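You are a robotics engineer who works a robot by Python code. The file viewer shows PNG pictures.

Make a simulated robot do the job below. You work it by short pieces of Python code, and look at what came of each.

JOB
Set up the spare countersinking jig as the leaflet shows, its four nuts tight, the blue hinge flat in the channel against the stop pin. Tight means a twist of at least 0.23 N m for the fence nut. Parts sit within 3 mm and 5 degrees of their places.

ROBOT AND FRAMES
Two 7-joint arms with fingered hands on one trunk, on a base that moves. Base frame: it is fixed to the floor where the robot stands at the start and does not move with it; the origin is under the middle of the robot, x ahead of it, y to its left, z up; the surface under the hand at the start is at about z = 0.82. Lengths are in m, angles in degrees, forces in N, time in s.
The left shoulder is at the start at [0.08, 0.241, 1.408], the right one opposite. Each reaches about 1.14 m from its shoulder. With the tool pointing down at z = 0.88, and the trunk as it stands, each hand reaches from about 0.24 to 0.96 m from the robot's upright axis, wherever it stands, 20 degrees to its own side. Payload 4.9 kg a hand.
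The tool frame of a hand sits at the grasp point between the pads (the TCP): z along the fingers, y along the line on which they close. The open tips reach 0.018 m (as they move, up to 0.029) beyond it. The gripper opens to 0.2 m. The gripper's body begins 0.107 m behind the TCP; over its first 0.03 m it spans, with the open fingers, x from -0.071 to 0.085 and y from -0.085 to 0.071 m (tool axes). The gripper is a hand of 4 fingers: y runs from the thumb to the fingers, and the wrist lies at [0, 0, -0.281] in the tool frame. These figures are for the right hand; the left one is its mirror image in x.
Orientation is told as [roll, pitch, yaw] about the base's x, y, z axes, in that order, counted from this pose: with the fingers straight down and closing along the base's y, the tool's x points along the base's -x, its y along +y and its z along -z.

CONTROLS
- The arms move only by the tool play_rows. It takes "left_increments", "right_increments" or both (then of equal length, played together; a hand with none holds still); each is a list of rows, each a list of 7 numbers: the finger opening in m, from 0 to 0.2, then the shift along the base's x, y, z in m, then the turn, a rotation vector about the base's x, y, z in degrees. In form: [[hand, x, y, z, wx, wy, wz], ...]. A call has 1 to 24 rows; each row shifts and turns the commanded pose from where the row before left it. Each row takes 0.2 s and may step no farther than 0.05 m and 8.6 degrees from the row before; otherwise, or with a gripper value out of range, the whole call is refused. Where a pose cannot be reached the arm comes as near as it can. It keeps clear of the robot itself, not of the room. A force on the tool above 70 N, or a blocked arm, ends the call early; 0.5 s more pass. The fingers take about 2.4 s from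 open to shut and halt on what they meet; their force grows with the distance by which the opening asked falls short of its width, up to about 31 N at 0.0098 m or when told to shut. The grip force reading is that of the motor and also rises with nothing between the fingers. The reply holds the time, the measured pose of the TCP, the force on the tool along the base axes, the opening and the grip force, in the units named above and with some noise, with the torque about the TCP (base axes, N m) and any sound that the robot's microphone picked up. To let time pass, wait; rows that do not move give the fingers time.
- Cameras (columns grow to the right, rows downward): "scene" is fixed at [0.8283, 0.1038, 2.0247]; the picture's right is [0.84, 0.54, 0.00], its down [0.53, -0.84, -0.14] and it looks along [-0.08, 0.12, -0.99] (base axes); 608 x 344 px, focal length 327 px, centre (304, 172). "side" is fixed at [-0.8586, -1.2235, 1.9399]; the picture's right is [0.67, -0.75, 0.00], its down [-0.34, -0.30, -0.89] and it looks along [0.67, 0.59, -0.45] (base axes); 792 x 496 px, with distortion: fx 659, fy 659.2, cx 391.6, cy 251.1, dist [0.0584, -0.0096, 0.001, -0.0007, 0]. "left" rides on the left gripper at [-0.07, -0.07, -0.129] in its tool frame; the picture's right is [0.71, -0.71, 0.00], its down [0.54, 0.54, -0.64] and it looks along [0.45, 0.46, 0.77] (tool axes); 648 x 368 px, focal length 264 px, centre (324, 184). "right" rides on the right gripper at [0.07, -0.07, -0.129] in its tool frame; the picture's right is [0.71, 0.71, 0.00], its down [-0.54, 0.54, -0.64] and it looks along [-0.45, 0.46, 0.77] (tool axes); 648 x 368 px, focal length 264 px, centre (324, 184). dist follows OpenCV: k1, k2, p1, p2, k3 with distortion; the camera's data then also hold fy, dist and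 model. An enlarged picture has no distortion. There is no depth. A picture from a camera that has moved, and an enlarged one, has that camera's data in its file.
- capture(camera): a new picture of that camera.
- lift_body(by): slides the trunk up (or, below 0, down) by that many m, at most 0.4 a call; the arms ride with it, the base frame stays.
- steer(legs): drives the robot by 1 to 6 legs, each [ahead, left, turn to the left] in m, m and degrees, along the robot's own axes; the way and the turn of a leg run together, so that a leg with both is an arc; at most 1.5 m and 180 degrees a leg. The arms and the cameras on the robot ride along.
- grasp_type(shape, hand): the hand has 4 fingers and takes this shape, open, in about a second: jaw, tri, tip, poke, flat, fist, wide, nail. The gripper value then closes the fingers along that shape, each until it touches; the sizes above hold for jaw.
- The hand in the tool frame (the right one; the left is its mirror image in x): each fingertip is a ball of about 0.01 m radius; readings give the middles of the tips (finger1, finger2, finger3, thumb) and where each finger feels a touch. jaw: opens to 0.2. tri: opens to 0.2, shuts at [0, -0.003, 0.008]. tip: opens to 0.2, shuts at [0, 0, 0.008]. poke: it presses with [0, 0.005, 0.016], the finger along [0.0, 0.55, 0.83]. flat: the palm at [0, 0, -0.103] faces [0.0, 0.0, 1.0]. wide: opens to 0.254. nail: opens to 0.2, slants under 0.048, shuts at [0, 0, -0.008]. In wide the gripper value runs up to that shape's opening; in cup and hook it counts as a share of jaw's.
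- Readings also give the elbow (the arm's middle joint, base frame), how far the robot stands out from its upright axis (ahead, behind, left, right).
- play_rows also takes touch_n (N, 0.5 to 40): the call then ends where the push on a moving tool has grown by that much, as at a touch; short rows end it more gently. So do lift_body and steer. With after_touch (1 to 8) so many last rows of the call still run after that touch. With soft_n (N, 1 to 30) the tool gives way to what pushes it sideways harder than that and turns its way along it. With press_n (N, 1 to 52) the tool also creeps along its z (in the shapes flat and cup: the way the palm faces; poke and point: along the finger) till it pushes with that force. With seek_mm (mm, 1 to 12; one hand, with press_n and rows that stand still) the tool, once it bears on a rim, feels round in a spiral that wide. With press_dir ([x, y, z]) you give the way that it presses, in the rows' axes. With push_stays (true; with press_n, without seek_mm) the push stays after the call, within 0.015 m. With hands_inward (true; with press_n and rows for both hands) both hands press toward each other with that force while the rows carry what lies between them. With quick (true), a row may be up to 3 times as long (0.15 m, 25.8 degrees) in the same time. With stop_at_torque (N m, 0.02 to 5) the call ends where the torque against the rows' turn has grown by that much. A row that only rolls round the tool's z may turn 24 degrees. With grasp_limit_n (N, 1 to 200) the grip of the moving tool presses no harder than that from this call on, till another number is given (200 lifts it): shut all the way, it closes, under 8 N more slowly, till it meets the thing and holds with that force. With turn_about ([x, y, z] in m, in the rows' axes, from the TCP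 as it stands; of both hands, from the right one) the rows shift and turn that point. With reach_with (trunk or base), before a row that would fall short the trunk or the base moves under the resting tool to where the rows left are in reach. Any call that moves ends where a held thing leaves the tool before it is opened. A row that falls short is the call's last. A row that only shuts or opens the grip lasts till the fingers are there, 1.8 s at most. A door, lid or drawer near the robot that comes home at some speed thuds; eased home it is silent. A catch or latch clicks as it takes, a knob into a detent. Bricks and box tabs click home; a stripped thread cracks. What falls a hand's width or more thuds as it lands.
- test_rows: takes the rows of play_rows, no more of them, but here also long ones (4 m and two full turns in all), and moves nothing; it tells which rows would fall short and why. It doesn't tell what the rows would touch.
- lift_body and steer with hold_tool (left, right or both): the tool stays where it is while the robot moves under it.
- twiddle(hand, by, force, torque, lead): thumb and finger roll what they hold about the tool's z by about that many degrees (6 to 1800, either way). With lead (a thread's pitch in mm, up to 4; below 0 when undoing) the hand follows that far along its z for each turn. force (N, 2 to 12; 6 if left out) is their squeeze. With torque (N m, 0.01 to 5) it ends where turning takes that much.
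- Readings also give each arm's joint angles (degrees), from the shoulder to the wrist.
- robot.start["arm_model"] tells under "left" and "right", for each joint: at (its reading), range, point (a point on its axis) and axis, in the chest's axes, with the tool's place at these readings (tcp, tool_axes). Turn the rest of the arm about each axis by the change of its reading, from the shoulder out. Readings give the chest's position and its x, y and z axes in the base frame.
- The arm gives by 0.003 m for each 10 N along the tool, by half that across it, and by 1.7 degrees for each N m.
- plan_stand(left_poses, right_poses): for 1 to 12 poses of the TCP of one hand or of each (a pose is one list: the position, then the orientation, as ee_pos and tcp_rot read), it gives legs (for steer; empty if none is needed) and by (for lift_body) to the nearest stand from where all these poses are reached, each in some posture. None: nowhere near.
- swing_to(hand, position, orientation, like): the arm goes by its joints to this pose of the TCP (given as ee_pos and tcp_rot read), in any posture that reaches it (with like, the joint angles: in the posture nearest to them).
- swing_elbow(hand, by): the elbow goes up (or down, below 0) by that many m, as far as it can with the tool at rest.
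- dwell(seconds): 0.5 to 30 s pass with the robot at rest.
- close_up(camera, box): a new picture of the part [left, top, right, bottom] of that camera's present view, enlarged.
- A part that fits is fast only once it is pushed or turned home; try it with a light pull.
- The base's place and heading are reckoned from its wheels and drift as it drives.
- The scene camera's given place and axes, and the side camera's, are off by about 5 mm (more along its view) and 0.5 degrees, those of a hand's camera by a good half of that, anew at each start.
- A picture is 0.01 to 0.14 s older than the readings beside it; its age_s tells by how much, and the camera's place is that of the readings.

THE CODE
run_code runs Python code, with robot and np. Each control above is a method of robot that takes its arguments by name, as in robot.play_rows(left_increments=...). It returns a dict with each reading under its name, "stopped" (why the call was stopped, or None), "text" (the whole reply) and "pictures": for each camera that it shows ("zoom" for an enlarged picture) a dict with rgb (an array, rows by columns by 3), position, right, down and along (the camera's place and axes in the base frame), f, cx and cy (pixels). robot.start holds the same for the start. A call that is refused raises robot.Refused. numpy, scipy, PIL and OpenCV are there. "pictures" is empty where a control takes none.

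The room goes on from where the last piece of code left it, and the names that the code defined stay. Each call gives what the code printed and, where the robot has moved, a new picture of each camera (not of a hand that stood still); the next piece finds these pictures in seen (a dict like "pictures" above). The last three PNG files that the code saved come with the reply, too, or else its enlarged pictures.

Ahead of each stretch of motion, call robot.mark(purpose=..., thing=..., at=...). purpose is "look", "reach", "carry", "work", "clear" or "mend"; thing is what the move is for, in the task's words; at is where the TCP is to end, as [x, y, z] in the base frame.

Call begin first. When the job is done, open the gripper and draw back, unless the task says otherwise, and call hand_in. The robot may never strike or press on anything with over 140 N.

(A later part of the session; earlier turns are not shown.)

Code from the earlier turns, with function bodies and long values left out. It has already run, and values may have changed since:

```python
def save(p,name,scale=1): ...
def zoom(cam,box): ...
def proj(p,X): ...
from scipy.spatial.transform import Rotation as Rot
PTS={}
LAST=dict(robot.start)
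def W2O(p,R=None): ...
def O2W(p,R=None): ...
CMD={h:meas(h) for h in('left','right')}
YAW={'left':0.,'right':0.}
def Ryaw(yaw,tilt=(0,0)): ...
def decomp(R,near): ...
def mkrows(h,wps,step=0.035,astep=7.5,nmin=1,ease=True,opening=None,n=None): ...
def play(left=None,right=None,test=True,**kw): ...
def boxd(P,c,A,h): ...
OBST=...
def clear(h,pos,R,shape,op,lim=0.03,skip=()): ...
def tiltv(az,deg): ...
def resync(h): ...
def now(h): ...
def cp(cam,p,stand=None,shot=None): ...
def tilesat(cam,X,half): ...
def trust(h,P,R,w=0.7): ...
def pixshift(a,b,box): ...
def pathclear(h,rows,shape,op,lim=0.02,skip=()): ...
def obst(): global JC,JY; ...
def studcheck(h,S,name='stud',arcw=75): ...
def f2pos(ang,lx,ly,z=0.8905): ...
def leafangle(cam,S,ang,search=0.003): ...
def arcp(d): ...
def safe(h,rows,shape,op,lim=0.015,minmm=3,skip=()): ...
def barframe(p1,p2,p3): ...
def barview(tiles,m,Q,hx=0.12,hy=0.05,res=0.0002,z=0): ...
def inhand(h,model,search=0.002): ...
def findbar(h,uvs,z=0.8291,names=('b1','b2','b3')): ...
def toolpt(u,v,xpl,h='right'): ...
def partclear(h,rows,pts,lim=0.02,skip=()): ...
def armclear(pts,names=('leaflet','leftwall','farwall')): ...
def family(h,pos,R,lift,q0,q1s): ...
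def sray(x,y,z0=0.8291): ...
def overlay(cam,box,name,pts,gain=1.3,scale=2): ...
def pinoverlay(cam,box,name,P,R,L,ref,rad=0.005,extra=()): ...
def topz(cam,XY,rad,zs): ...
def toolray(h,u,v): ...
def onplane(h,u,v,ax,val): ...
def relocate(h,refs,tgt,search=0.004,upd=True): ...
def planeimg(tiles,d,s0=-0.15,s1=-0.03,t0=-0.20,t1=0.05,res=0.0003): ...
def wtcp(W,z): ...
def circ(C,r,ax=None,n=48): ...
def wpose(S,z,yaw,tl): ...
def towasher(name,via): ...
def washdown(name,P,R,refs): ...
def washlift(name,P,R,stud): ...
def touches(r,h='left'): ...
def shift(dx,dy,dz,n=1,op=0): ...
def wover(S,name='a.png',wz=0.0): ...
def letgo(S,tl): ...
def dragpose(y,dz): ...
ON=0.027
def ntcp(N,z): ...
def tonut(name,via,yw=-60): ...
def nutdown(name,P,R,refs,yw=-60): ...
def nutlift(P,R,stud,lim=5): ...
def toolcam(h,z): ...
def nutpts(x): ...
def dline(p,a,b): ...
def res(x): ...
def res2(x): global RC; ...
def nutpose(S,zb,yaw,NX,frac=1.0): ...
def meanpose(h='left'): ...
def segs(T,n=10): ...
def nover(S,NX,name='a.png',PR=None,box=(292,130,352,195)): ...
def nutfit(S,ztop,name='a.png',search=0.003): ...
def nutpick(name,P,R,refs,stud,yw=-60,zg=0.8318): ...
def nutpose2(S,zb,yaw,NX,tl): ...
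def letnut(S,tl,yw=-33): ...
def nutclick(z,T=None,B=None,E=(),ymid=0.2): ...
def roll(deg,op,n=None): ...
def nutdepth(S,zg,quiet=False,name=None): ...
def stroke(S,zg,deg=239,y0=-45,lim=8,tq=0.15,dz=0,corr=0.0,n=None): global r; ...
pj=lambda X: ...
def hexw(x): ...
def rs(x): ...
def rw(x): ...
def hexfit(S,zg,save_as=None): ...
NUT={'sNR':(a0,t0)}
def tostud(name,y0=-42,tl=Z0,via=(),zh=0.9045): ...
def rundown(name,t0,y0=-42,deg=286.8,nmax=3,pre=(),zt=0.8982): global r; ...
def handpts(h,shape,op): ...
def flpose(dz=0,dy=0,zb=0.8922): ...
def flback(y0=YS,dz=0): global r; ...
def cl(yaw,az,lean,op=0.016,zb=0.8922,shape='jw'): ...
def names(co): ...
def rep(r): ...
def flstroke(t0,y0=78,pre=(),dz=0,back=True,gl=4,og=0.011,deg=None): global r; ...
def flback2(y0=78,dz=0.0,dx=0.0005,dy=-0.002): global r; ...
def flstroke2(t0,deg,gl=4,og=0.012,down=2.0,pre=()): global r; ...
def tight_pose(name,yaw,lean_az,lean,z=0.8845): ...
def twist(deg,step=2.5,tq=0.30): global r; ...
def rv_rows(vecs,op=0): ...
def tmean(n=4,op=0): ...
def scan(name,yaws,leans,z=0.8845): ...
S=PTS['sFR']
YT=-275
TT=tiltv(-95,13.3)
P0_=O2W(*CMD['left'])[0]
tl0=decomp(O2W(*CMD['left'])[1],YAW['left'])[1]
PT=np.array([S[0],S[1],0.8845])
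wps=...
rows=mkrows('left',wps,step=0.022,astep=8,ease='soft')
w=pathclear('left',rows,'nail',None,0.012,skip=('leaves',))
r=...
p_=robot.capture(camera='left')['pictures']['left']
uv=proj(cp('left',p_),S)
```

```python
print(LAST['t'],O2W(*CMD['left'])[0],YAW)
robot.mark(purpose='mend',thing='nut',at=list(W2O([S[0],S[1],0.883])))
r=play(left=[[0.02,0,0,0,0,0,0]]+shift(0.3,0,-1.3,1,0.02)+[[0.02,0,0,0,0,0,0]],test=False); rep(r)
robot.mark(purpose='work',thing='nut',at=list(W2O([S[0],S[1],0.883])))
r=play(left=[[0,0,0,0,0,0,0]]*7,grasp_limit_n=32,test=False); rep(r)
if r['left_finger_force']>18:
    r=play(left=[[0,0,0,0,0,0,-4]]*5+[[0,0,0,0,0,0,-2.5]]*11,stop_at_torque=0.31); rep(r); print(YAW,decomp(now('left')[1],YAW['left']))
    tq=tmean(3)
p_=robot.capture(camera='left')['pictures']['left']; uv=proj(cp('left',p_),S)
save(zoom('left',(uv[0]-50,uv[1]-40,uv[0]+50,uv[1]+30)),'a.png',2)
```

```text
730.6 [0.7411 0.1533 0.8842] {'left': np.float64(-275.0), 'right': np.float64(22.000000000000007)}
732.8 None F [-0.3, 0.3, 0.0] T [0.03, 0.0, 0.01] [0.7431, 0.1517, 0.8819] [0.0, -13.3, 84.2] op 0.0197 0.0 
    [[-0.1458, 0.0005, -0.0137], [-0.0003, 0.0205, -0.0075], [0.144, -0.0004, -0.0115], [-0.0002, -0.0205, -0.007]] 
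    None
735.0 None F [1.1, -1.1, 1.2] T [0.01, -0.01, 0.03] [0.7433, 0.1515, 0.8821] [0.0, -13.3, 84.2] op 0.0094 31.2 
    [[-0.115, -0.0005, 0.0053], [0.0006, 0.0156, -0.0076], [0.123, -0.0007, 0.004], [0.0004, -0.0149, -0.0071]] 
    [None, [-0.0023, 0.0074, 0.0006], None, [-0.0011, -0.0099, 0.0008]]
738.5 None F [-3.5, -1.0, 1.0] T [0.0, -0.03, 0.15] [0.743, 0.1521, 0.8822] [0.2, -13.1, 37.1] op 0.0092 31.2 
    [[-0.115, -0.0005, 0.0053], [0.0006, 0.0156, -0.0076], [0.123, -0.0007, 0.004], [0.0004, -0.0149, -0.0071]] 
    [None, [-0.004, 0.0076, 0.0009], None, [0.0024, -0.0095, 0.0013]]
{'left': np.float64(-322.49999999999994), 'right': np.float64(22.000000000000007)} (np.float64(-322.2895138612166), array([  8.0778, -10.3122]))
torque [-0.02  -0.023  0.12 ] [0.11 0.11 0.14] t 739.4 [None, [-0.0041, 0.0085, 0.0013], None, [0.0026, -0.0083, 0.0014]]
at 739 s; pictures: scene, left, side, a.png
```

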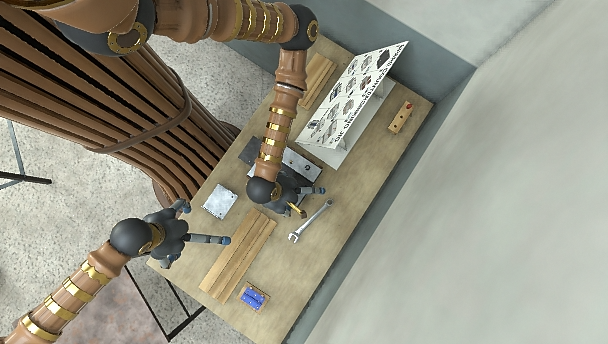

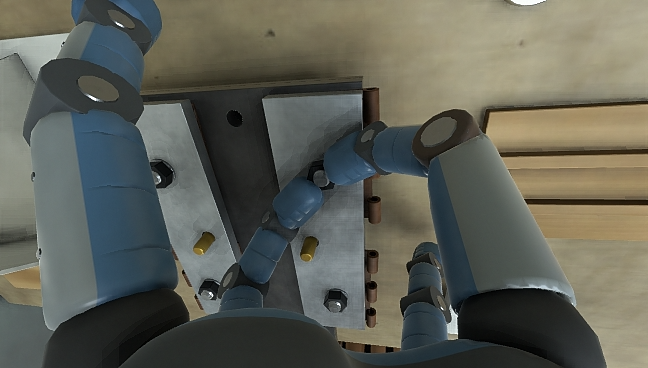

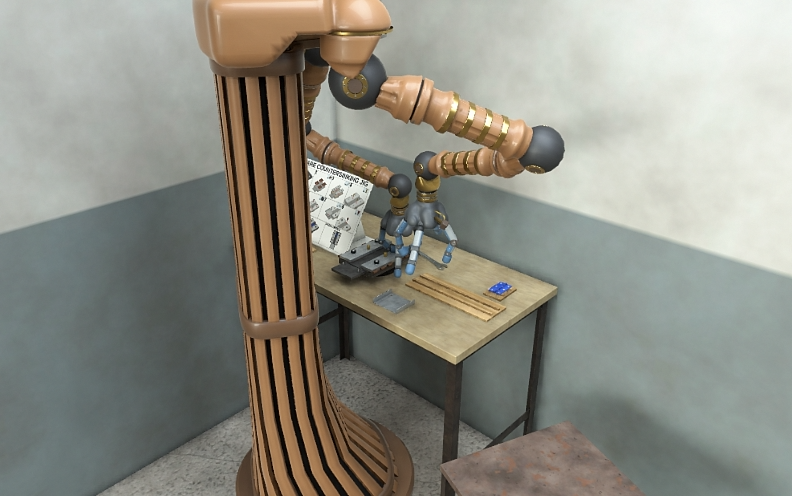

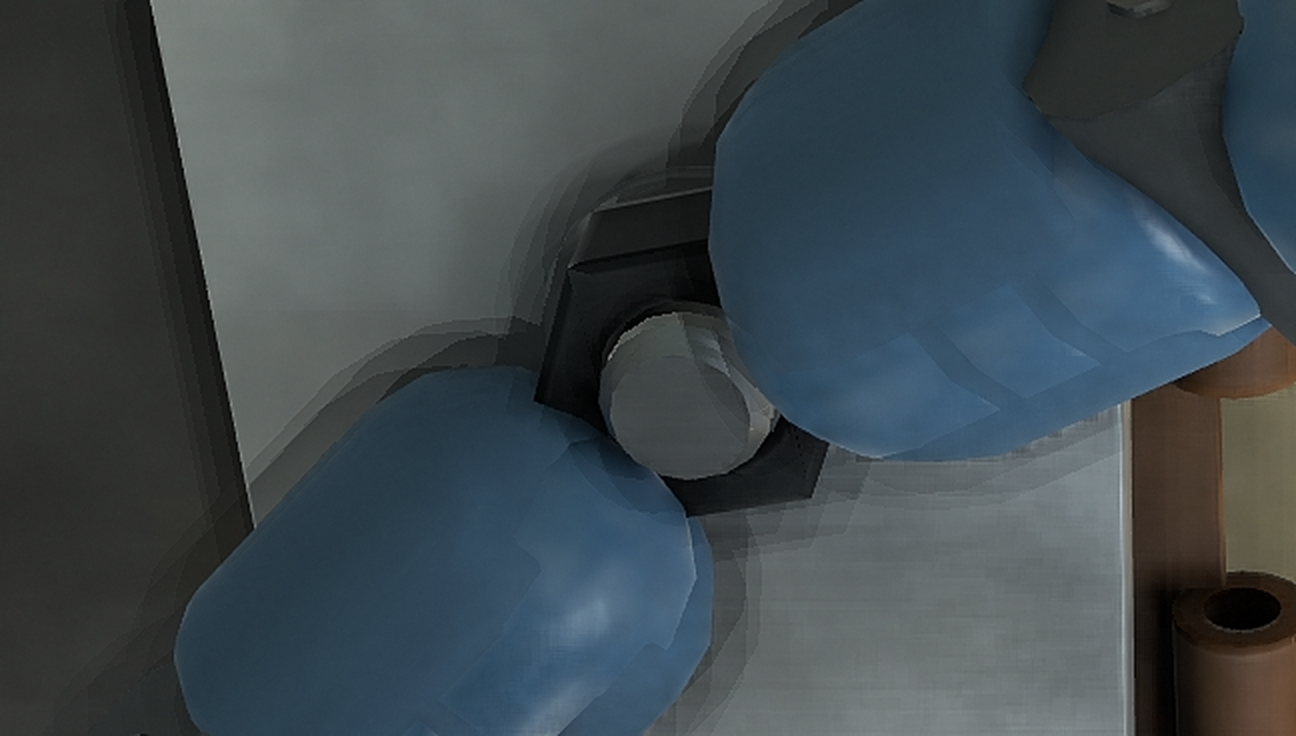

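```python
print(LAST.get("left joints allow a turn about the tool's z of"),LAST['left_joint angles'])
cm=(CMD['left'][0].copy(),CMD['left'][1].copy()); yax=cm[1][:,1]
sg=1 if (Rot.from_rotvec(np.radians(5)*yax).as_matrix()@cm[1])[2,2]<cm[1][2,2] else -1   # sg: less lean
for dl in (0,7,13,20):
  for k in (10,16,20,24):
    rows=[[0,0,0,0,*(yax*sg*dl/3)]]*3+[[0,0,0,0,0,0,-k/4]]*4
    print(dl,k,{a:b[0] for a,b in pathclear('left',rows,'nh',0.012,0.012,skip=('sFR',)).items() if a[1]!='tip'}, robot.test_rows(left_increments=rows)['text'].split('\n')[0][:60])
```

```text
[50.0, -260.0] [-75.8, -47.5, 36.6, 114.1, 14.7, -80.0, -155.0]
0 10 {('leaves', 'idle'): 10.4} every row is in reach
0 16 {('leaves', 'idle'): -0.5, ('jig', 'idle'): 11.0} every row is in reach
0 20 {('leaves', 'idle'): -8.2, ('jig', 'idle'): 3.6, ('barR', 'idle'): 4.4} every row is in reach
0 24 {('leaves', 'idle'): -15.9, ('jig', 'idle'): -4.1, ('barR', 'idle'): -3.4} every row is in reach
7 10 {('leaves', 'idle'): 10.3} every row is in reach
7 16 {('leaves', 'idle'): -0.7} every row is in reach
7 20 {('leaves', 'idle'): -8.2, ('jig', 'idle'): 4.6, ('barR', 'idle'): 4.8} every row is in reach
7 24 {('leaves', 'idle'): -15.4, ('jig', 'idle'): -3.2, ('barR', 'idle'): -3.0} every row is in reach
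13 10 {('leaves', 'idle'): 11.1} every row is in reach
13 16 {('leaves', 'idle'): 0.0} every row is in reach
13 20 {('leaves', 'idle'): -7.4, ('barR', 'idle'): 5.1, ('jig', 'idle'): 8.2} every row is in reach
13 24 {('leaves', 'idle'): -10.2, ('barR', 'idle'): -2.8, ('jig', 'idle'): 2.1} every row is in reach
20 10 {} every row is in reach
20 16 {('leaves', 'idle'): 8.3} every row is in reach
20 20 {('leaves', 'idle'): 4.9, ('barR', 'idle'): 9.5} every row is in reach
20 24 {('leaves', 'idle'): 4.3, ('barR', 'idle'): 3.8} every row is in reach
at 739 s; pictures: scene, side
```

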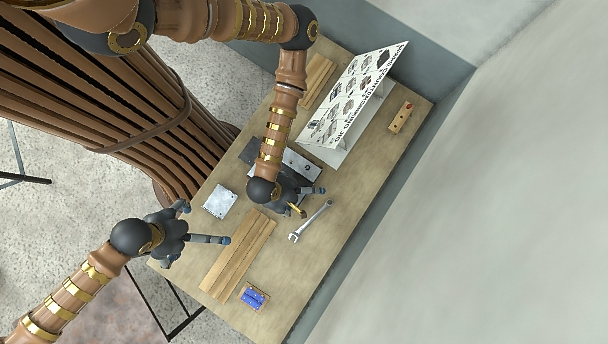

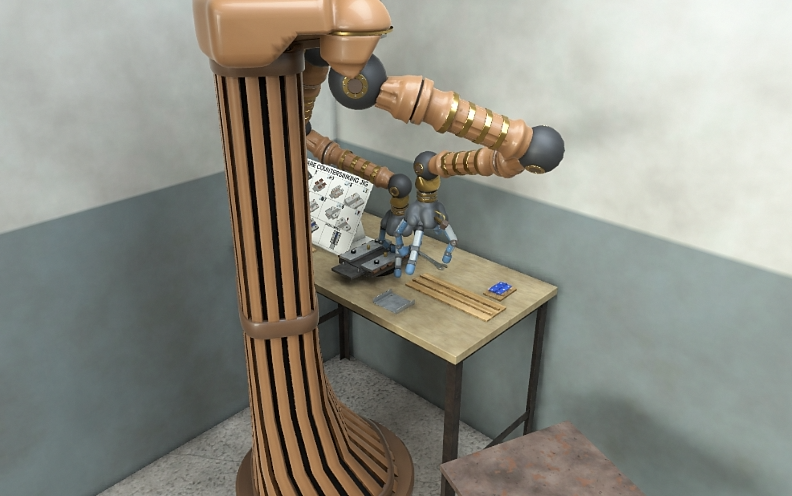

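```python
Rcur=CMD['left'][1].copy(); rows=[]
for k in range(3):
    Rn=Rot.from_rotvec([0,0,np.radians(-2)]).as_matrix()@Rot.from_rotvec(np.radians(sg*7)*Rcur[:,1]).as_matrix()@Rcur
    rows.append([0,0,0,0,*np.degrees(Rot.from_matrix(Rn@Rcur.T).as_rotvec())]); Rcur=Rn
rowsB=[[0,0,0,0,0,0,-2.25]]*8
print({a:b[0] for a,b in pathclear('left',rows+rowsB,'nh',0.012,0.012,skip=('sFR',)).items()})
r=play(left=rows); rep(r)
t_now=r['left_ft_torque'][2]
if r['left_finger_force']>25 and r['stopped'] is None:
    r=play(left=rowsB,stop_at_torque=float(np.clip(0.35-t_now,0.14,0.3))); rep(r); print(YAW,decomp(now('left')[1],YAW['left']))
    tq=tmean(3)
p_=robot.capture(camera='left')['pictures']['left']; uv=proj(cp('left',p_),S)
save(zoom('left',(uv[0]-50,uv[1]-40,uv[0]+50,uv[1]+30)),'a.png',2)
```

```text
{('barR', 'tip'): 0.6, ('leaves', 'tip'): 4.3, ('leaves', 'idle'): 6.4, ('barR', 'idle'): 5.5}
740.5 None F [-4.2, 4.2, 0.5] T [0.09, -0.06, 0.14] [0.7428, 0.1531, 0.882] [0.2, 8.0, 30.9] op 0.0089 31.0 
    [[-0.115, -0.0005, 0.0053], [0.001, 0.0151, -0.0079], [0.123, -0.0007, 0.004], [0.0004, -0.0149, -0.0071]] 
    [None, [-0.0034, 0.0075, 0.0001], None, [0.0025, -0.009, 0.0017]]
742.2 None F [0.8, 5.2, 3.3] T [0.06, 0.01, 0.29] [0.7447, 0.1537, 0.8826] [0.2, 7.3, 15.9] op 0.0085 30.9 
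    [[-0.115, -0.0005, 0.0053], [0.0021, 0.0156, -0.0078], [0.123, -0.0007, 0.004], [0.0004, -0.0149, -0.0071]] 
    [None, [-0.0028, 0.0089, 0.0012], None, [0.0044, -0.0093, 0.0023]]
{'left': np.float64(-346.49999999999994), 'right': np.float64(22.000000000000007)} (np.float64(-343.47845367869695), array([-1.8345,  6.9455]))
torque [ 0.123 -0.05   0.303] [0.26 0.33 0.32] t 743.1 [None, [-0.0038, 0.0085, 0.0002], None, [0.0035, -0.0094, 0.002]]
at 743 s; pictures: scene, left, side, a.png
```

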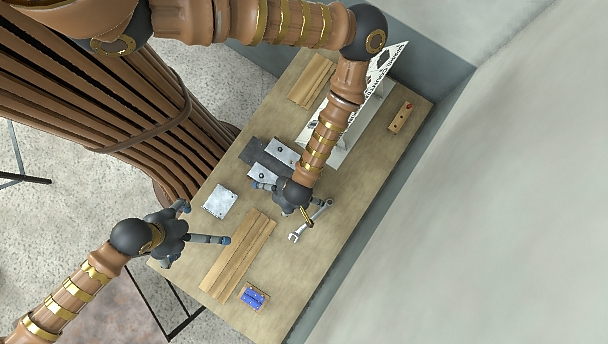

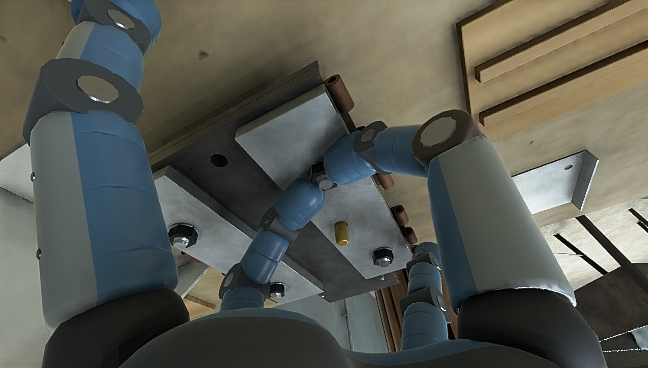

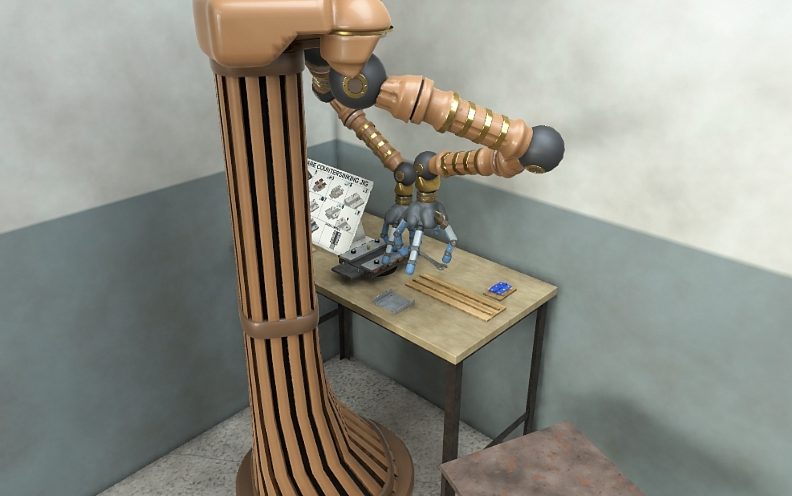

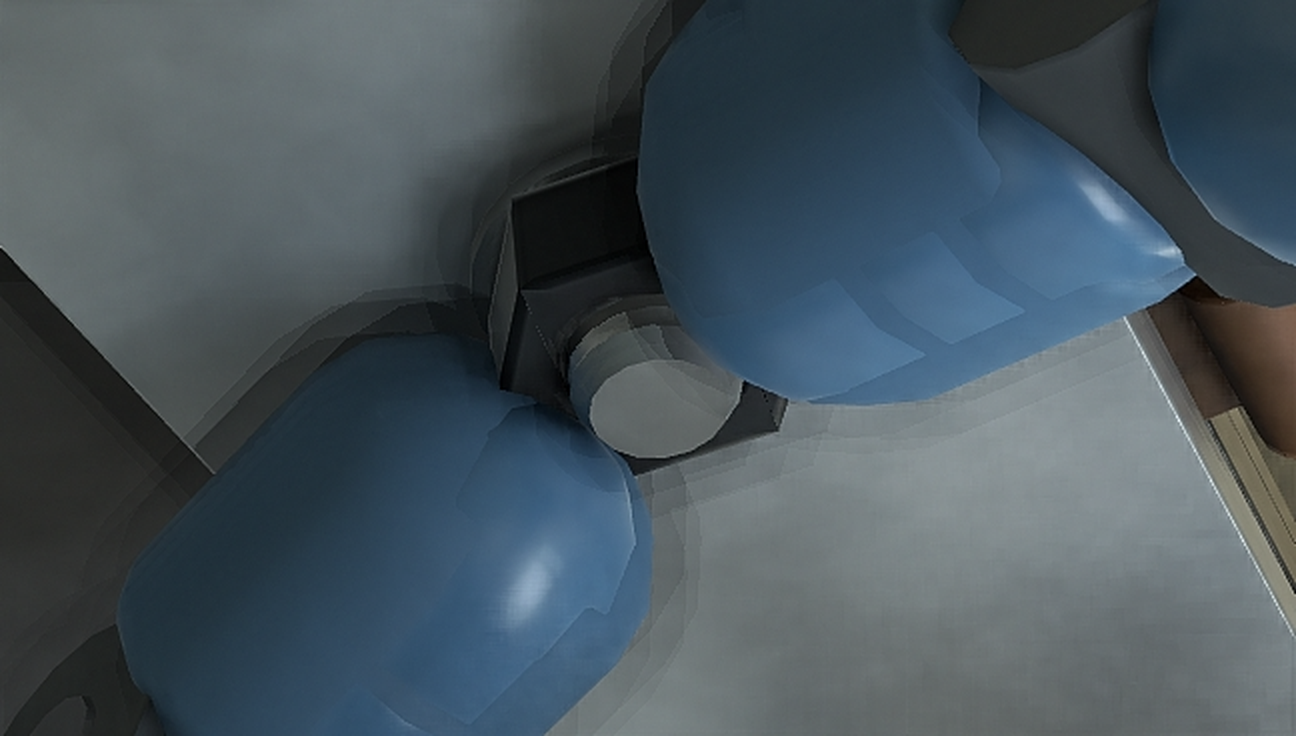

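```python
print(LAST['text'].split('right_ee_pos')[0]); print(LAST.get("left joints allow a turn about the tool's z of"))
el=O2W(np.array(LAST['left_elbow']))[0] if isinstance(O2W(np.array(LAST['left_elbow'])),tuple) else O2W(np.array(LAST['left_elbow']))
P,Rw=now('left'); wr=P-Rw[:,2]*0.281; print(el,wr)
c_o,A_o,h_o=OBST['leaflet']; pts=np.linspace(wr,el,12); print(np.round(boxd(pts,c_o,A_o,h_o),3))
for k in (3,5,7): print(k,robot.test_rows(left_increments=[[0,0,0,0,0,0,-k]])['text'].split('\n')[0], {a:b[0] for a,b in pathclear('left',[[0,0,0,0,0,0,-k]],'nh',0.012,0.012,skip=('sFR',)).items()})
```

```text
t: 743.1
left_ee_pos: [0.7446, 0.1536, 0.8826]
left_tcp_rot: [0.3, 7.3, 16.0]
left_contact_force: [1.9, 5.9, 2.5]
left_mean force: [0.12, 6.64, 3.19]
left_ft_torque: [0.13, -0.05, 0.32]
left_opening: 0.0085
left_finger_force: 30.8
left_shape: nail
left_fingertips: [[-0.115, -0.0005, 0.0053], [0.0011, 0.014, -0.008], [0.123, -0.0007, 0.004], [0.0004, -0.0149, -0.0071]]
left_touch: [-, [-0.0038, 0.0085, 0.0002], -, [0.0035, -0.0094, 0.002]]
left_joint angles: [-97.9, -66.6, 37.8, 108.3, 51.4, -54.7, -172.0]
left_elbow: [0.7295, 0.4823, 1.4201]

[0.0, -360.0]
(pts, names=('leaflet', 'leftwall', 'farwall'))
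[0.7228 0.4845 1.4201] [0.7756 0.1635 1.1605]
[0.184 0.171 0.165 0.168 0.179 0.197 0.22  0.244 0.269 0.293 0.317 0.341]
3 every row is in reach {('barR', 'tip'): 0.6, ('barR', 'idle'): 3.1, ('leaves', 'tip'): 4.3, ('leaves', 'idle'): 6.4, ('sNR', 'idle'): 9.3}
5 left hand would fall short: row 1 (row 1: joint 2, 7 at its end (1 is at the shoulder); short by 0.001 m and 4.0 degrees; another posture of the arm reaches the last pose; with reach_with the robot looks for a place from which the rows are in reach) {('barR', 'tip'): 0.6, ('barR', 'idle'): 2.7, ('leaves', 'tip'): 4.3, ('sNR', 'idle'): 5.3, ('leaves', 'idle'): 6.4}
7 left hand would fall short: row 1 (row 1: joint 2, 7 at its end (1 is at the shoulder); short by 0.001 m and 6.0 degrees; another posture of the arm reaches the last pose; with reach_with the robot looks for a place from which the rows are in reach) {('barR', 'tip'): 0.6, ('sNR', 'idle'): 1.2, ('barR', 'idle'): 2.7, ('leaves', 'tip'): 4.3, ('leaves', 'idle'): 6.4}
at 743 s; pictures: scene, side
```

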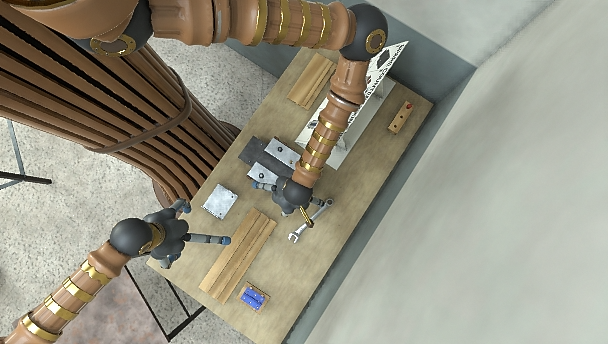

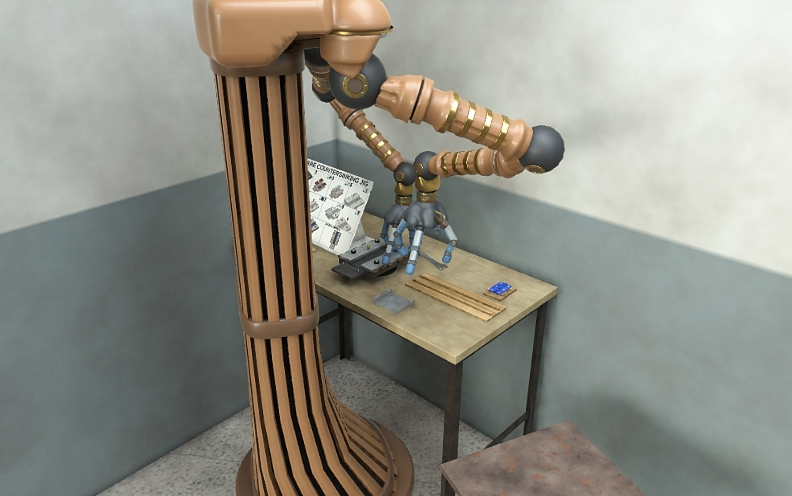

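```python
r=play(left=[[ON,0,0,0,0,0,0]],test=False); rep(r)
a0,t0,Pt,R=hexfit(S,-0.0036,'a.png'); NUT['sFR']=(a0,t0)
YT=a0-300; TT=tiltv(YT+180,13.3); Pc=O2W(*CMD['left'])[0]; print(Pc-S,YT)
Pc=np.array([S[0]+0.0013,S[1]-0.0014,0.8830])
rows=mkrows('left',[(Pc+[0,0,0.002],YT-35,tiltv(YT+180-35,7),ON),(Pc,YT,TT,ON)],step=0.02,astep=8.3,ease='soft'); print(len(rows),pathclear('left',rows,'nail',None,0.012,skip=('sFR',)))
print(robot.test_rows(left_increments=rows)['text'])
```

```text
745.5 None F [0.5, 0.5, -0.3] T [-0.01, 0.0, 0.0] [0.7452, 0.1535, 0.8828] [0.4, 7.5, 16.4] op 0.0267 0.1 
    [[-0.1448, 0.0005, -0.0117], [-0.0004, 0.023, -0.008], [0.1431, -0.0002, -0.0103], [0.0001, -0.0233, -0.008]] 
    None
nut top - stud top -2.88 mm (lateral -0.14) q 0.96 0.50  hand-stud [2.37 0.51] z 0.8828
hex corner az 22.0  top -3.66  score 4.55
[ 0.0013 -0.0014 -0.0074] -278.0
12 {('barR', 'tip'): (0.6, 11), ('leaves', 'tip'): (4.3, 11), ('dR', 'finger'): (0.3, 8), ('dR', 'tip'): (0.8, 8)}
every row is in reach
left fingertips at the last pose, as now bent (base frame): [[0.756, 0.288, 0.928], [0.719, 0.151, 0.889], [0.727, 0.01, 0.857], [0.764, 0.146, 0.889]]
at 745 s; pictures: scene, left, side, a.png
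```

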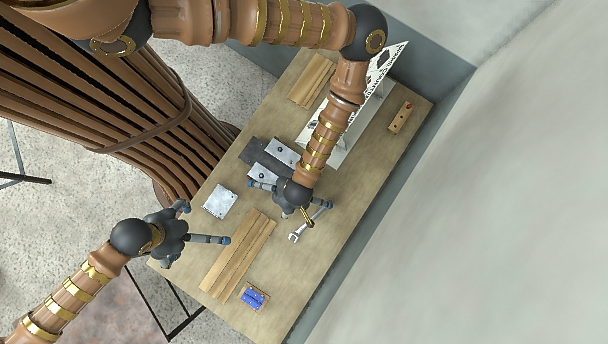

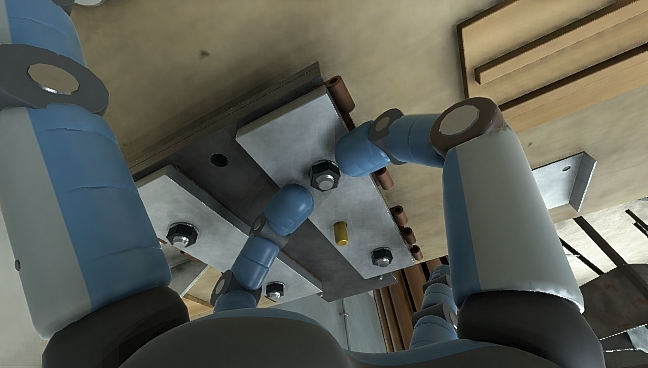

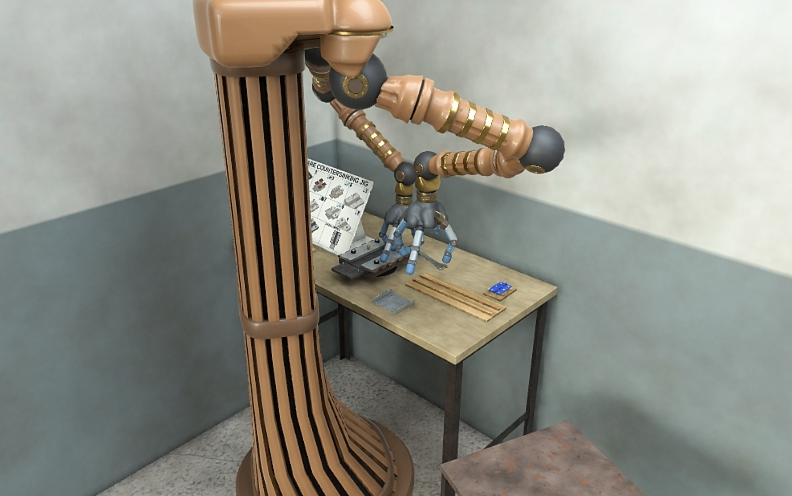

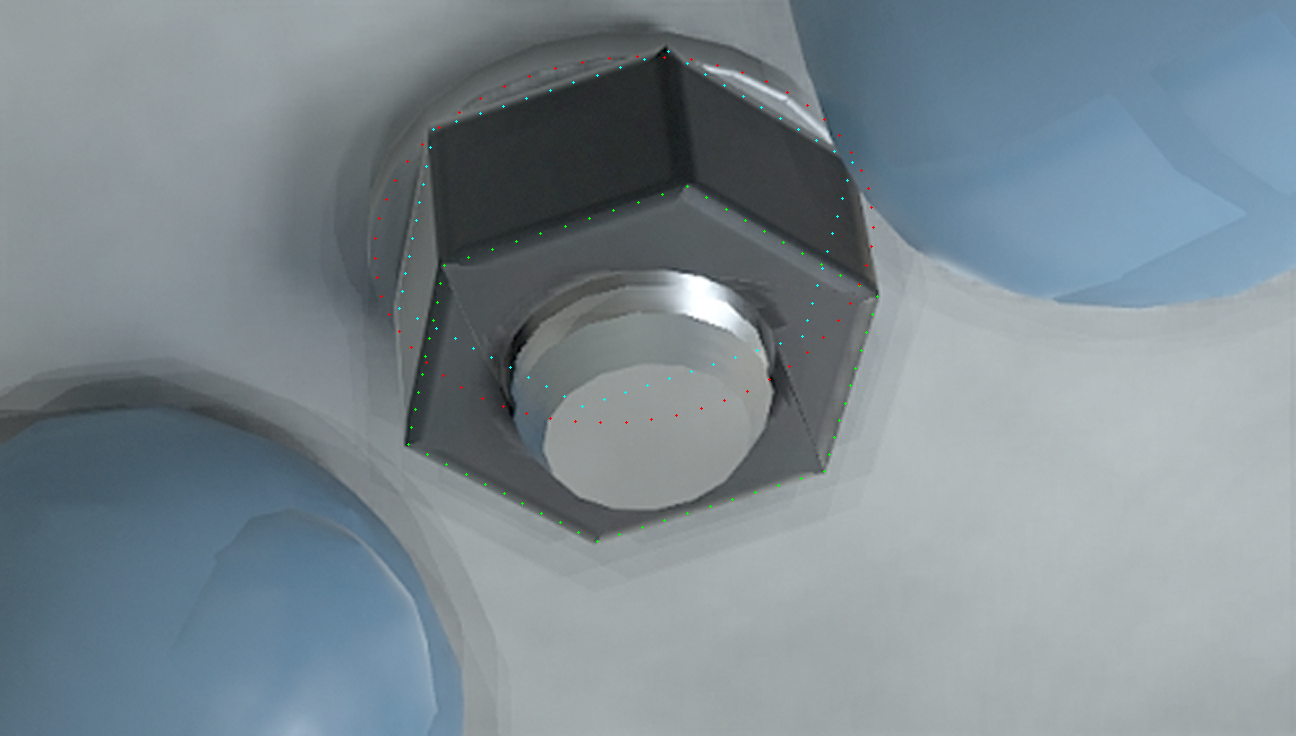

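```python
robot.mark(purpose='work',thing='nut',at=list(W2O(Pc)))
OP_=0.023
rows=mkrows('left',[(Pc+[0,0,0.006],YT-58,tiltv(YT-58,4),ON),(Pc+[0,0,0.008],YT-25,tiltv(YT+180-25,9),ON),(Pc+[0,0,0.007],YT-2,TT,OP_),(Pc+[-0.0005,0,0],YT,TT,OP_)],step=0.006,astep=8.3,ease='soft'); w=pathclear('left',rows,'nail',None,0.012,skip=('sFR',)); print(len(rows),w)
r=play(left=rows+[[OP_,0,0,0,0,0,0]]); rep(r)
a0,t0,Pt,R=hexfit(S,-0.0036,'a.png'); print(decomp(R,YT))
```

```text
15 {('barR', 'tip'): (0.6, 14), ('leaves', 'tip'): (4.3, 14), ('dR', 'finger'): (4.5, 14), ('dR', 'tip'): (5.0, 14)}
748.9 None F [-0.1, 0.4, -0.3] T [-0.01, 0.0, 0.02] [0.7409, 0.1498, 0.8806] [-0.5, -13.9, 83.9] op 0.0238 0.2 
    [[-0.1444, 0.0, -0.0135], [-0.0002, 0.0211, -0.0078], [0.1401, 0.0, -0.0078], [0.0002, -0.0225, -0.0086]] 
    None
nut top - stud top -2.53 mm (lateral 0.21) q 0.86 0.53  hand-stud [-2.61 -0.9 ] z 0.8801
hex corner az 22.0  top -3.48  score 4.37
(np.float64(-275.59518210120734), array([13.7603, -1.782 ]))
at 750 s; pictures: scene, left, side, a.png
```

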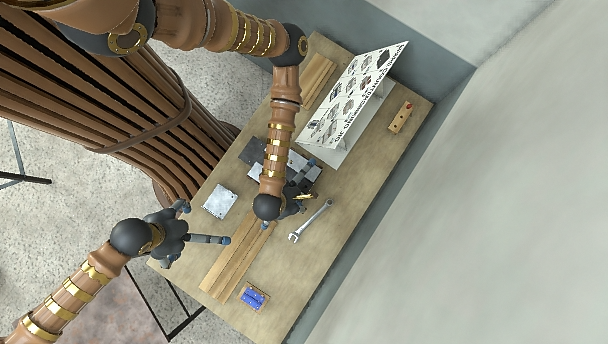

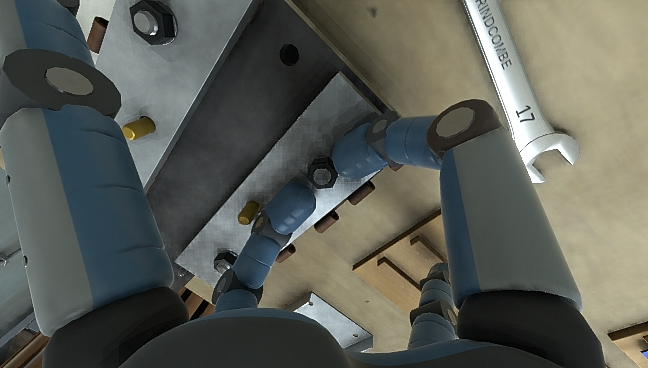

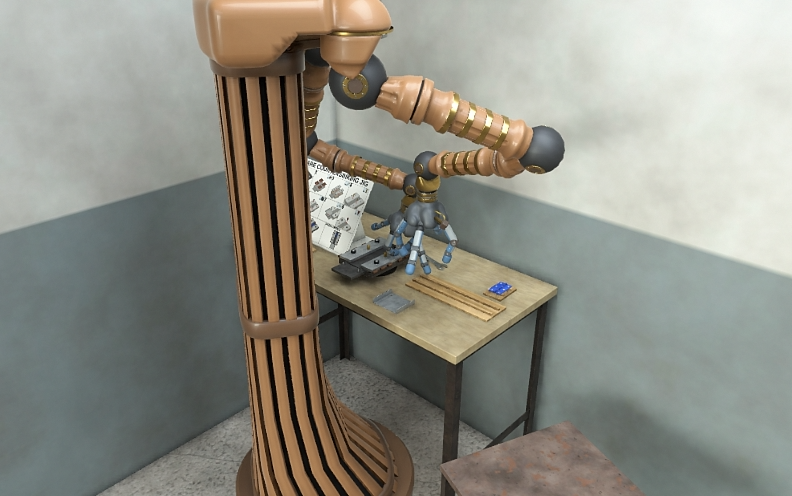

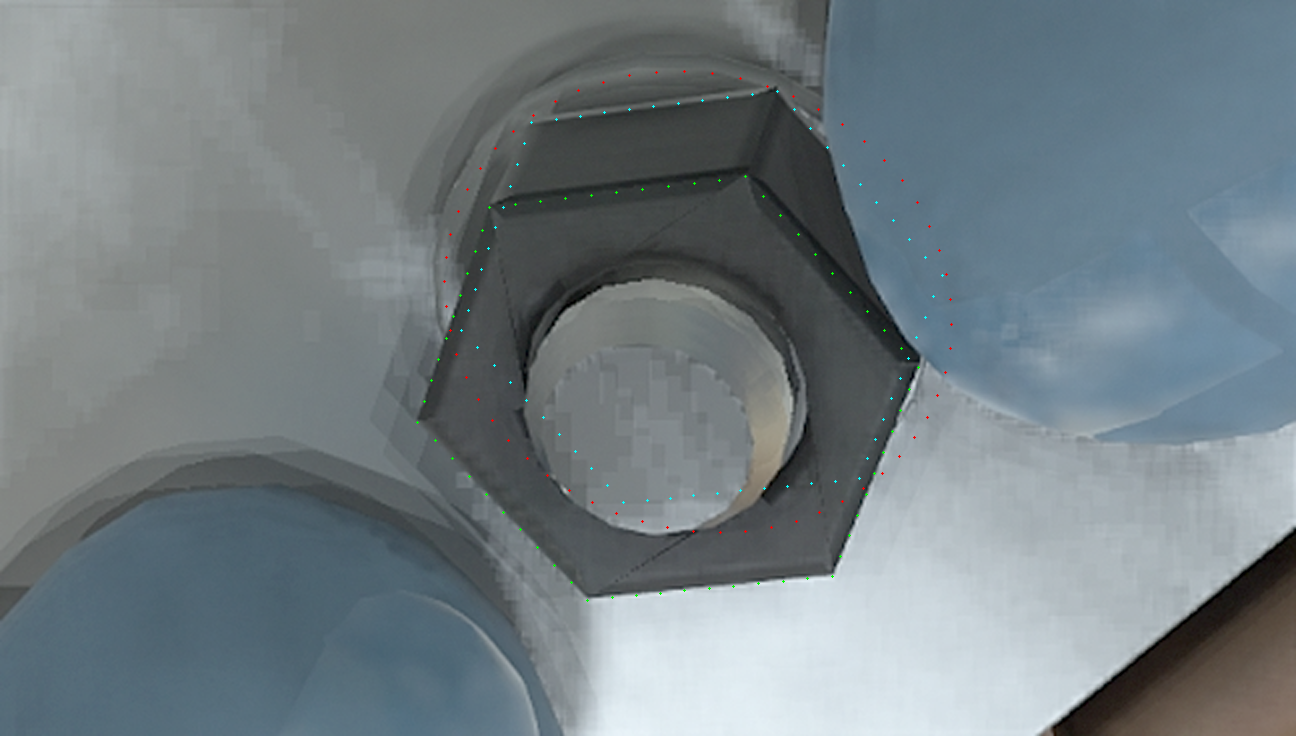

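```python
resync('left')
row=shift(2.4,0.8,2.0,1,OP_)[0]; row[6]=-2.4
r=play(left=[row]+[[OP_,0,0,0,0,0,0]]+[[0,0,0,0,0,0,0]]*7,grasp_limit_n=32,test=False); rep(r)
if r['left_finger_force']>22:
    r=play(left=[[0,0,0,0,0,0,-2.1]]*8,stop_at_torque=0.36); rep(r); print(YAW,decomp(now('left')[1],YAW['left']))
    tq=tmean(3)
p_=robot.capture(camera='left')['pictures']['left']; uv=proj(cp('left',p_),S)
save(zoom('left',(uv[0]-50,uv[1]-40,uv[0]+50,uv[1]+30)),'a.png',2)
```

```text
756.0 None F [1.8, -1.7, 0.7] T [-0.02, 0.04, 0.02] [0.7429, 0.1514, 0.8823] [-0.8, -13.8, 81.8] op 0.012 30.8 
    [[-0.1276, -0.0002, 0.002], [0.0005, 0.0156, -0.0077], [0.1234, -0.0002, 0.003], [0.0002, -0.014, -0.0089]] 
    [None, [0.0012, 0.0091, -0.0009], None, [0.0002, -0.0083, -0.0017]]
759.5 None F [-0.4, 0.7, 6.3] T [0.0, -0.03, 0.35] [0.7448, 0.1536, 0.8834] [-0.7, -14.1, 65.5] op 0.0108 29.9 
    [[-0.1276, -0.0002, 0.002], [0.0037, 0.0164, -0.0079], [0.116, -0.0004, 0.0055], [-0.0011, -0.015, -0.0065]] 
    [None, [-0.0022, 0.0101, 0.0008], None, [0.0019, -0.0089, 0.0001]]
{'left': np.float64(-294.8051337593713), 'right': np.float64(22.000000000000007)} (np.float64(-293.8263935050412), array([12.5722, -6.3048]))
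torque [ 0.    -0.013  0.33 ] [0.3  0.34 0.35] t 761.1 [None, [-0.003, 0.0103, 0.0011], None, [0.0007, -0.0096, -0.0004]]
at 761 s; pictures: scene, left, side, a.png
```

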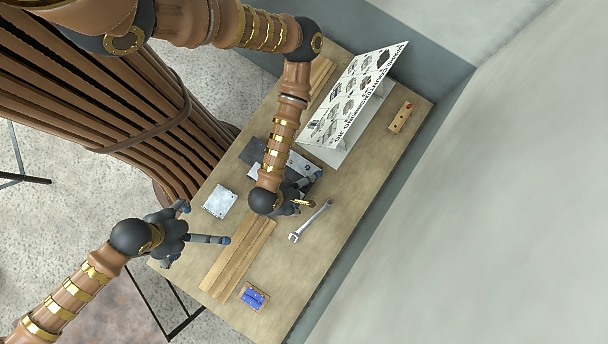

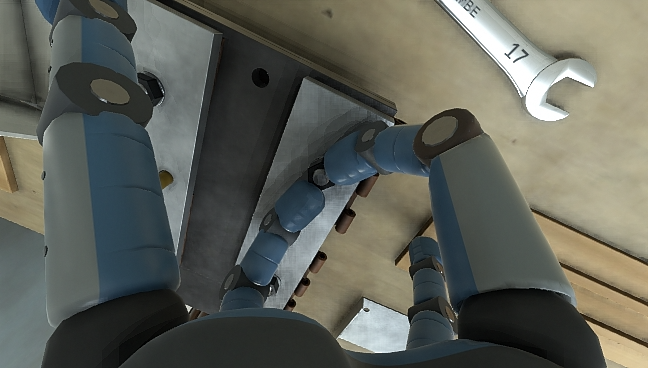

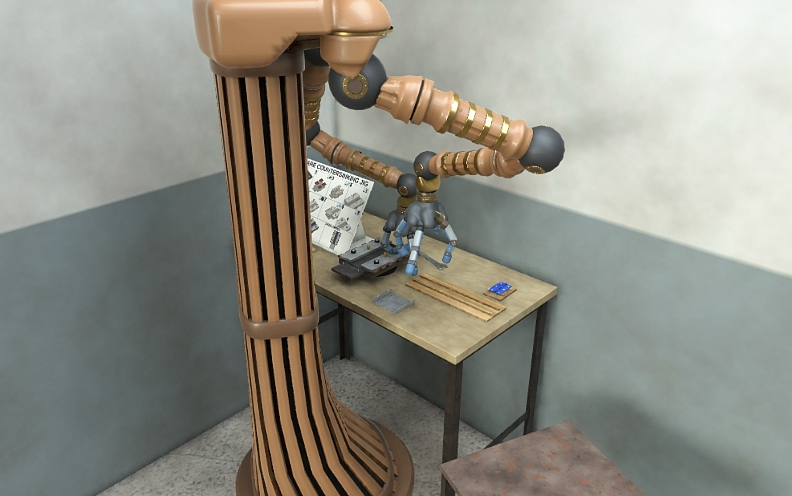

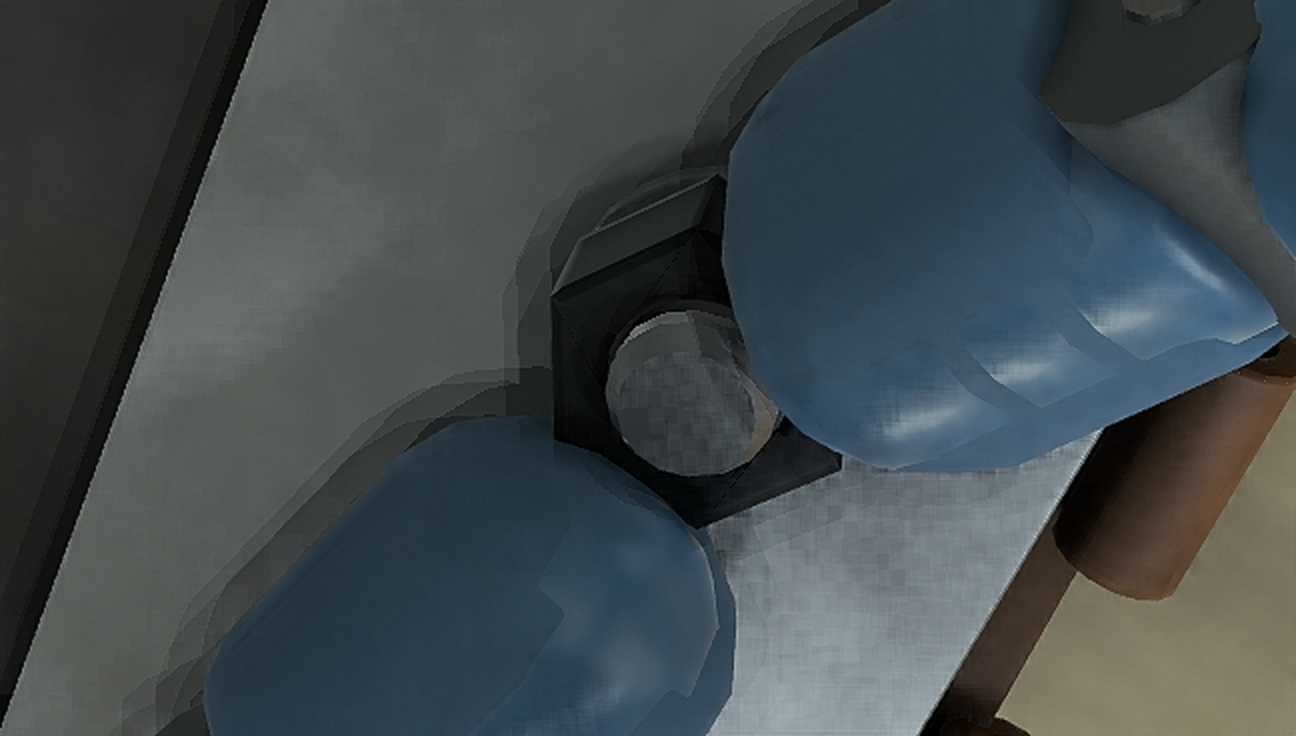

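```python
r=play(left=[[ON,0,0,0,0,0,0]],test=False); rep(r)
a0,t0,Pt,R=hexfit(S,-0.0036,'a.png'); NUT['sFR']=(a0,t0)
SF=PTS['sFL']
def Rab(yaw,a,b):
    "a: lean about the closing axis, top toward azimuth yaw; b: about the other axis, top toward azimuth yaw-90"
    return Ryaw(yaw,tuple(np.array(tiltv(yaw,a))+np.array(tiltv(yaw-90,b))))
def clab(yaw,a,b,shape='nh',op=0.012,z=0.8828):
    c=[x for x in clear('left',np.array([SF[0],SF[1],z]),Rab(yaw,a,b),shape,op,0.02,skip=('sFL','leaves')) if not (x[1]=='tip' and x[0]=='barL')]
    return c[0] if c else ('-','-',20)
for yaw in list(range(90,-91,-5)):
    best=max(((clab(yaw,a,b)[2],a,b) for a in range(-18,19,3) for b in (-6,-3,0,3,6)))
    print(yaw,best,clab(yaw,*best[1:]),'open',clab(yaw,*best[1:],'nail',0.02))
```

```text
763.4 None F [0.1, -0.1, 0.0] T [0.0, 0.01, 0.01] [0.7428, 0.1522, 0.8842] [-0.6, -13.7, 66.0] op 0.026 0.1 
    [[-0.1423, 0.0, -0.0102], [-0.0003, 0.0235, -0.0081], [0.145, -0.0003, -0.0131], [0.0, -0.0231, -0.0071]] 
    None
nut top - stud top -2.51 mm (lateral 0.17) q 0.79 0.47  hand-stud [-0.52 -0.27] z 0.884
hex corner az 22.5  top -3.48  score 4.49
90 (-7.9, 9, -3) ('leaflet', 'idle', -7.9) open ('gus1', 'idle', -13.5)
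85 (-7.7, 9, -3) ('leaflet', 'wrist', -7.7) open ('gus1', 'idle', -13.0)
80 (-6.6, 6, -6) ('leaflet', 'palm', -6.6) open ('gus1', 'idle', -11.9)
75 (-6.7, 6, -6) ('leaflet', 'palm', -6.7) open ('gus1', 'idle', -14.7)
70 (-7.4, 3, 3) ('leaflet', 'palm', -7.4) open ('gus1', 'idle', -11.1)
65 (-6.2, 6, 6) ('leaflet', 'palm', -6.2) open ('leaflet', 'palm', -6.2)
60 (-11.0, 9, 6) ('dR', 'idle', -11.0) open ('leaflet', 'palm', -7.7)
55 (-11.0, 9, 6) ('dR', 'idle', -11.0) open ('leaflet', 'palm', -7.0)
50 (-6.3, 6, 6) ('leaflet', 'palm', -6.3) open ('leaflet', 'palm', -6.3)
45 (-7.0, 6, -3) ('leaflet', 'palm', -7.0) open ('leaflet', 'palm', -7.0)
40 (-5.8, 3, 6) ('barR', 'idle', -5.8) open ('leaflet', 'finger', -3.8)
35 (-6.1, 0, 6) ('leaflet', 'finger', -6.1) open ('leaflet', 'finger', -6.8)
30 (-7.0, 15, 6) ('leaflet', 'finger', -7.0) open ('leaflet', 'finger', -7.8)
25 (-6.1, 12, 6) ('leaflet', 'palm', -6.1) open ('leaflet', 'finger', -6.4)
20 (-2.2, 18, 6) ('leaflet', 'palm', -2.2) open ('leaflet', 'palm', -2.2)
15 (-0.0, 18, 6) ('leaflet', 'palm', -0.0) open ('leaflet', 'palm', -0.0)
10 (3.7, 18, 6) ('leaflet', 'palm', 3.7) open ('leaflet', 'palm', 3.7)
5 (7.6, 18, 6) ('leaflet', 'palm', 7.6) open ('leaflet', 'palm', 7.6)
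0 (8.5, 18, 6) ('table', 'idle', 8.5) open ('jig', 'tip', 10.5)
-5 (8.5, 18, 6) ('table', 'idle', 8.5) open ('jig', 'tip', 10.5)
-10 (8.5, 18, 6) ('table', 'idle', 8.5) open ('jig', 'tip', 10.5)
-15 (10.8, 12, 6) ('barL', 'finger', 10.8) open ('jig', 'tip', 10.7)
-20 (10.4, 12, 6) ('barL', 'finger', 10.4) open ('jig', 'tip', 10.7)
-25 (10.0, 12, 6) ('barL', 'finger', 10.0) open ('jig', 'tip', 10.7)
-30 (10.6, 12, 3) ('leaflet', 'palm', 10.6) open ('leaflet', 'palm', 10.6)
-35 (12.4, 15, 0) ('leaflet', 'palm', 12.4) open ('leaflet', 'palm', 12.4)
-40 (12.6, 15, 0) ('barL', 'finger', 12.6) open ('jig', 'tip', 12.8)
-45 (11.8, 15, 0) ('leaflet', 'idle', 11.8) open ('barL', 'finger', 12.7)
-50 (8.1, 18, 3) ('leaflet', 'idle', 8.1) open ('barL', 'finger', 9.9)
-55 (1.8, 18, 6) ('leaflet', 'idle', 1.8) open ('barL', 'finger', 7.2)
-60 (-5.4, 18, 6) ('leaflet', 'idle', -5.4) open ('jig', 'idle', 6.7)
-65 (-13.0, 18, 6) ('leaflet', 'idle', -13.0) open ('jig', 'idle', -3.1)
-70 (-13.7, 0, -6) ('leaflet', 'idle', -13.7) open ('leaflet', 'idle', -14.8)
-75 (-11.1, -3, -6) ('leaflet', 'idle', -11.1) open ('leaflet', 'idle', -11.1)
-80 (-7.7, -3, -6) ('leaflet', 'palm', -7.7) open ('gus1', 'idle', -11.7)
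-85 (-7.3, -6, -3) ('leaflet', 'palm', -7.3) open ('gus1', 'idle', -12.9)
-90 (-7.9, -9, 3) ('leaflet', 'idle', -7.9) open ('gus1', 'idle', -13.5)
at 763 s; pictures: scene, left, side, a.png
```

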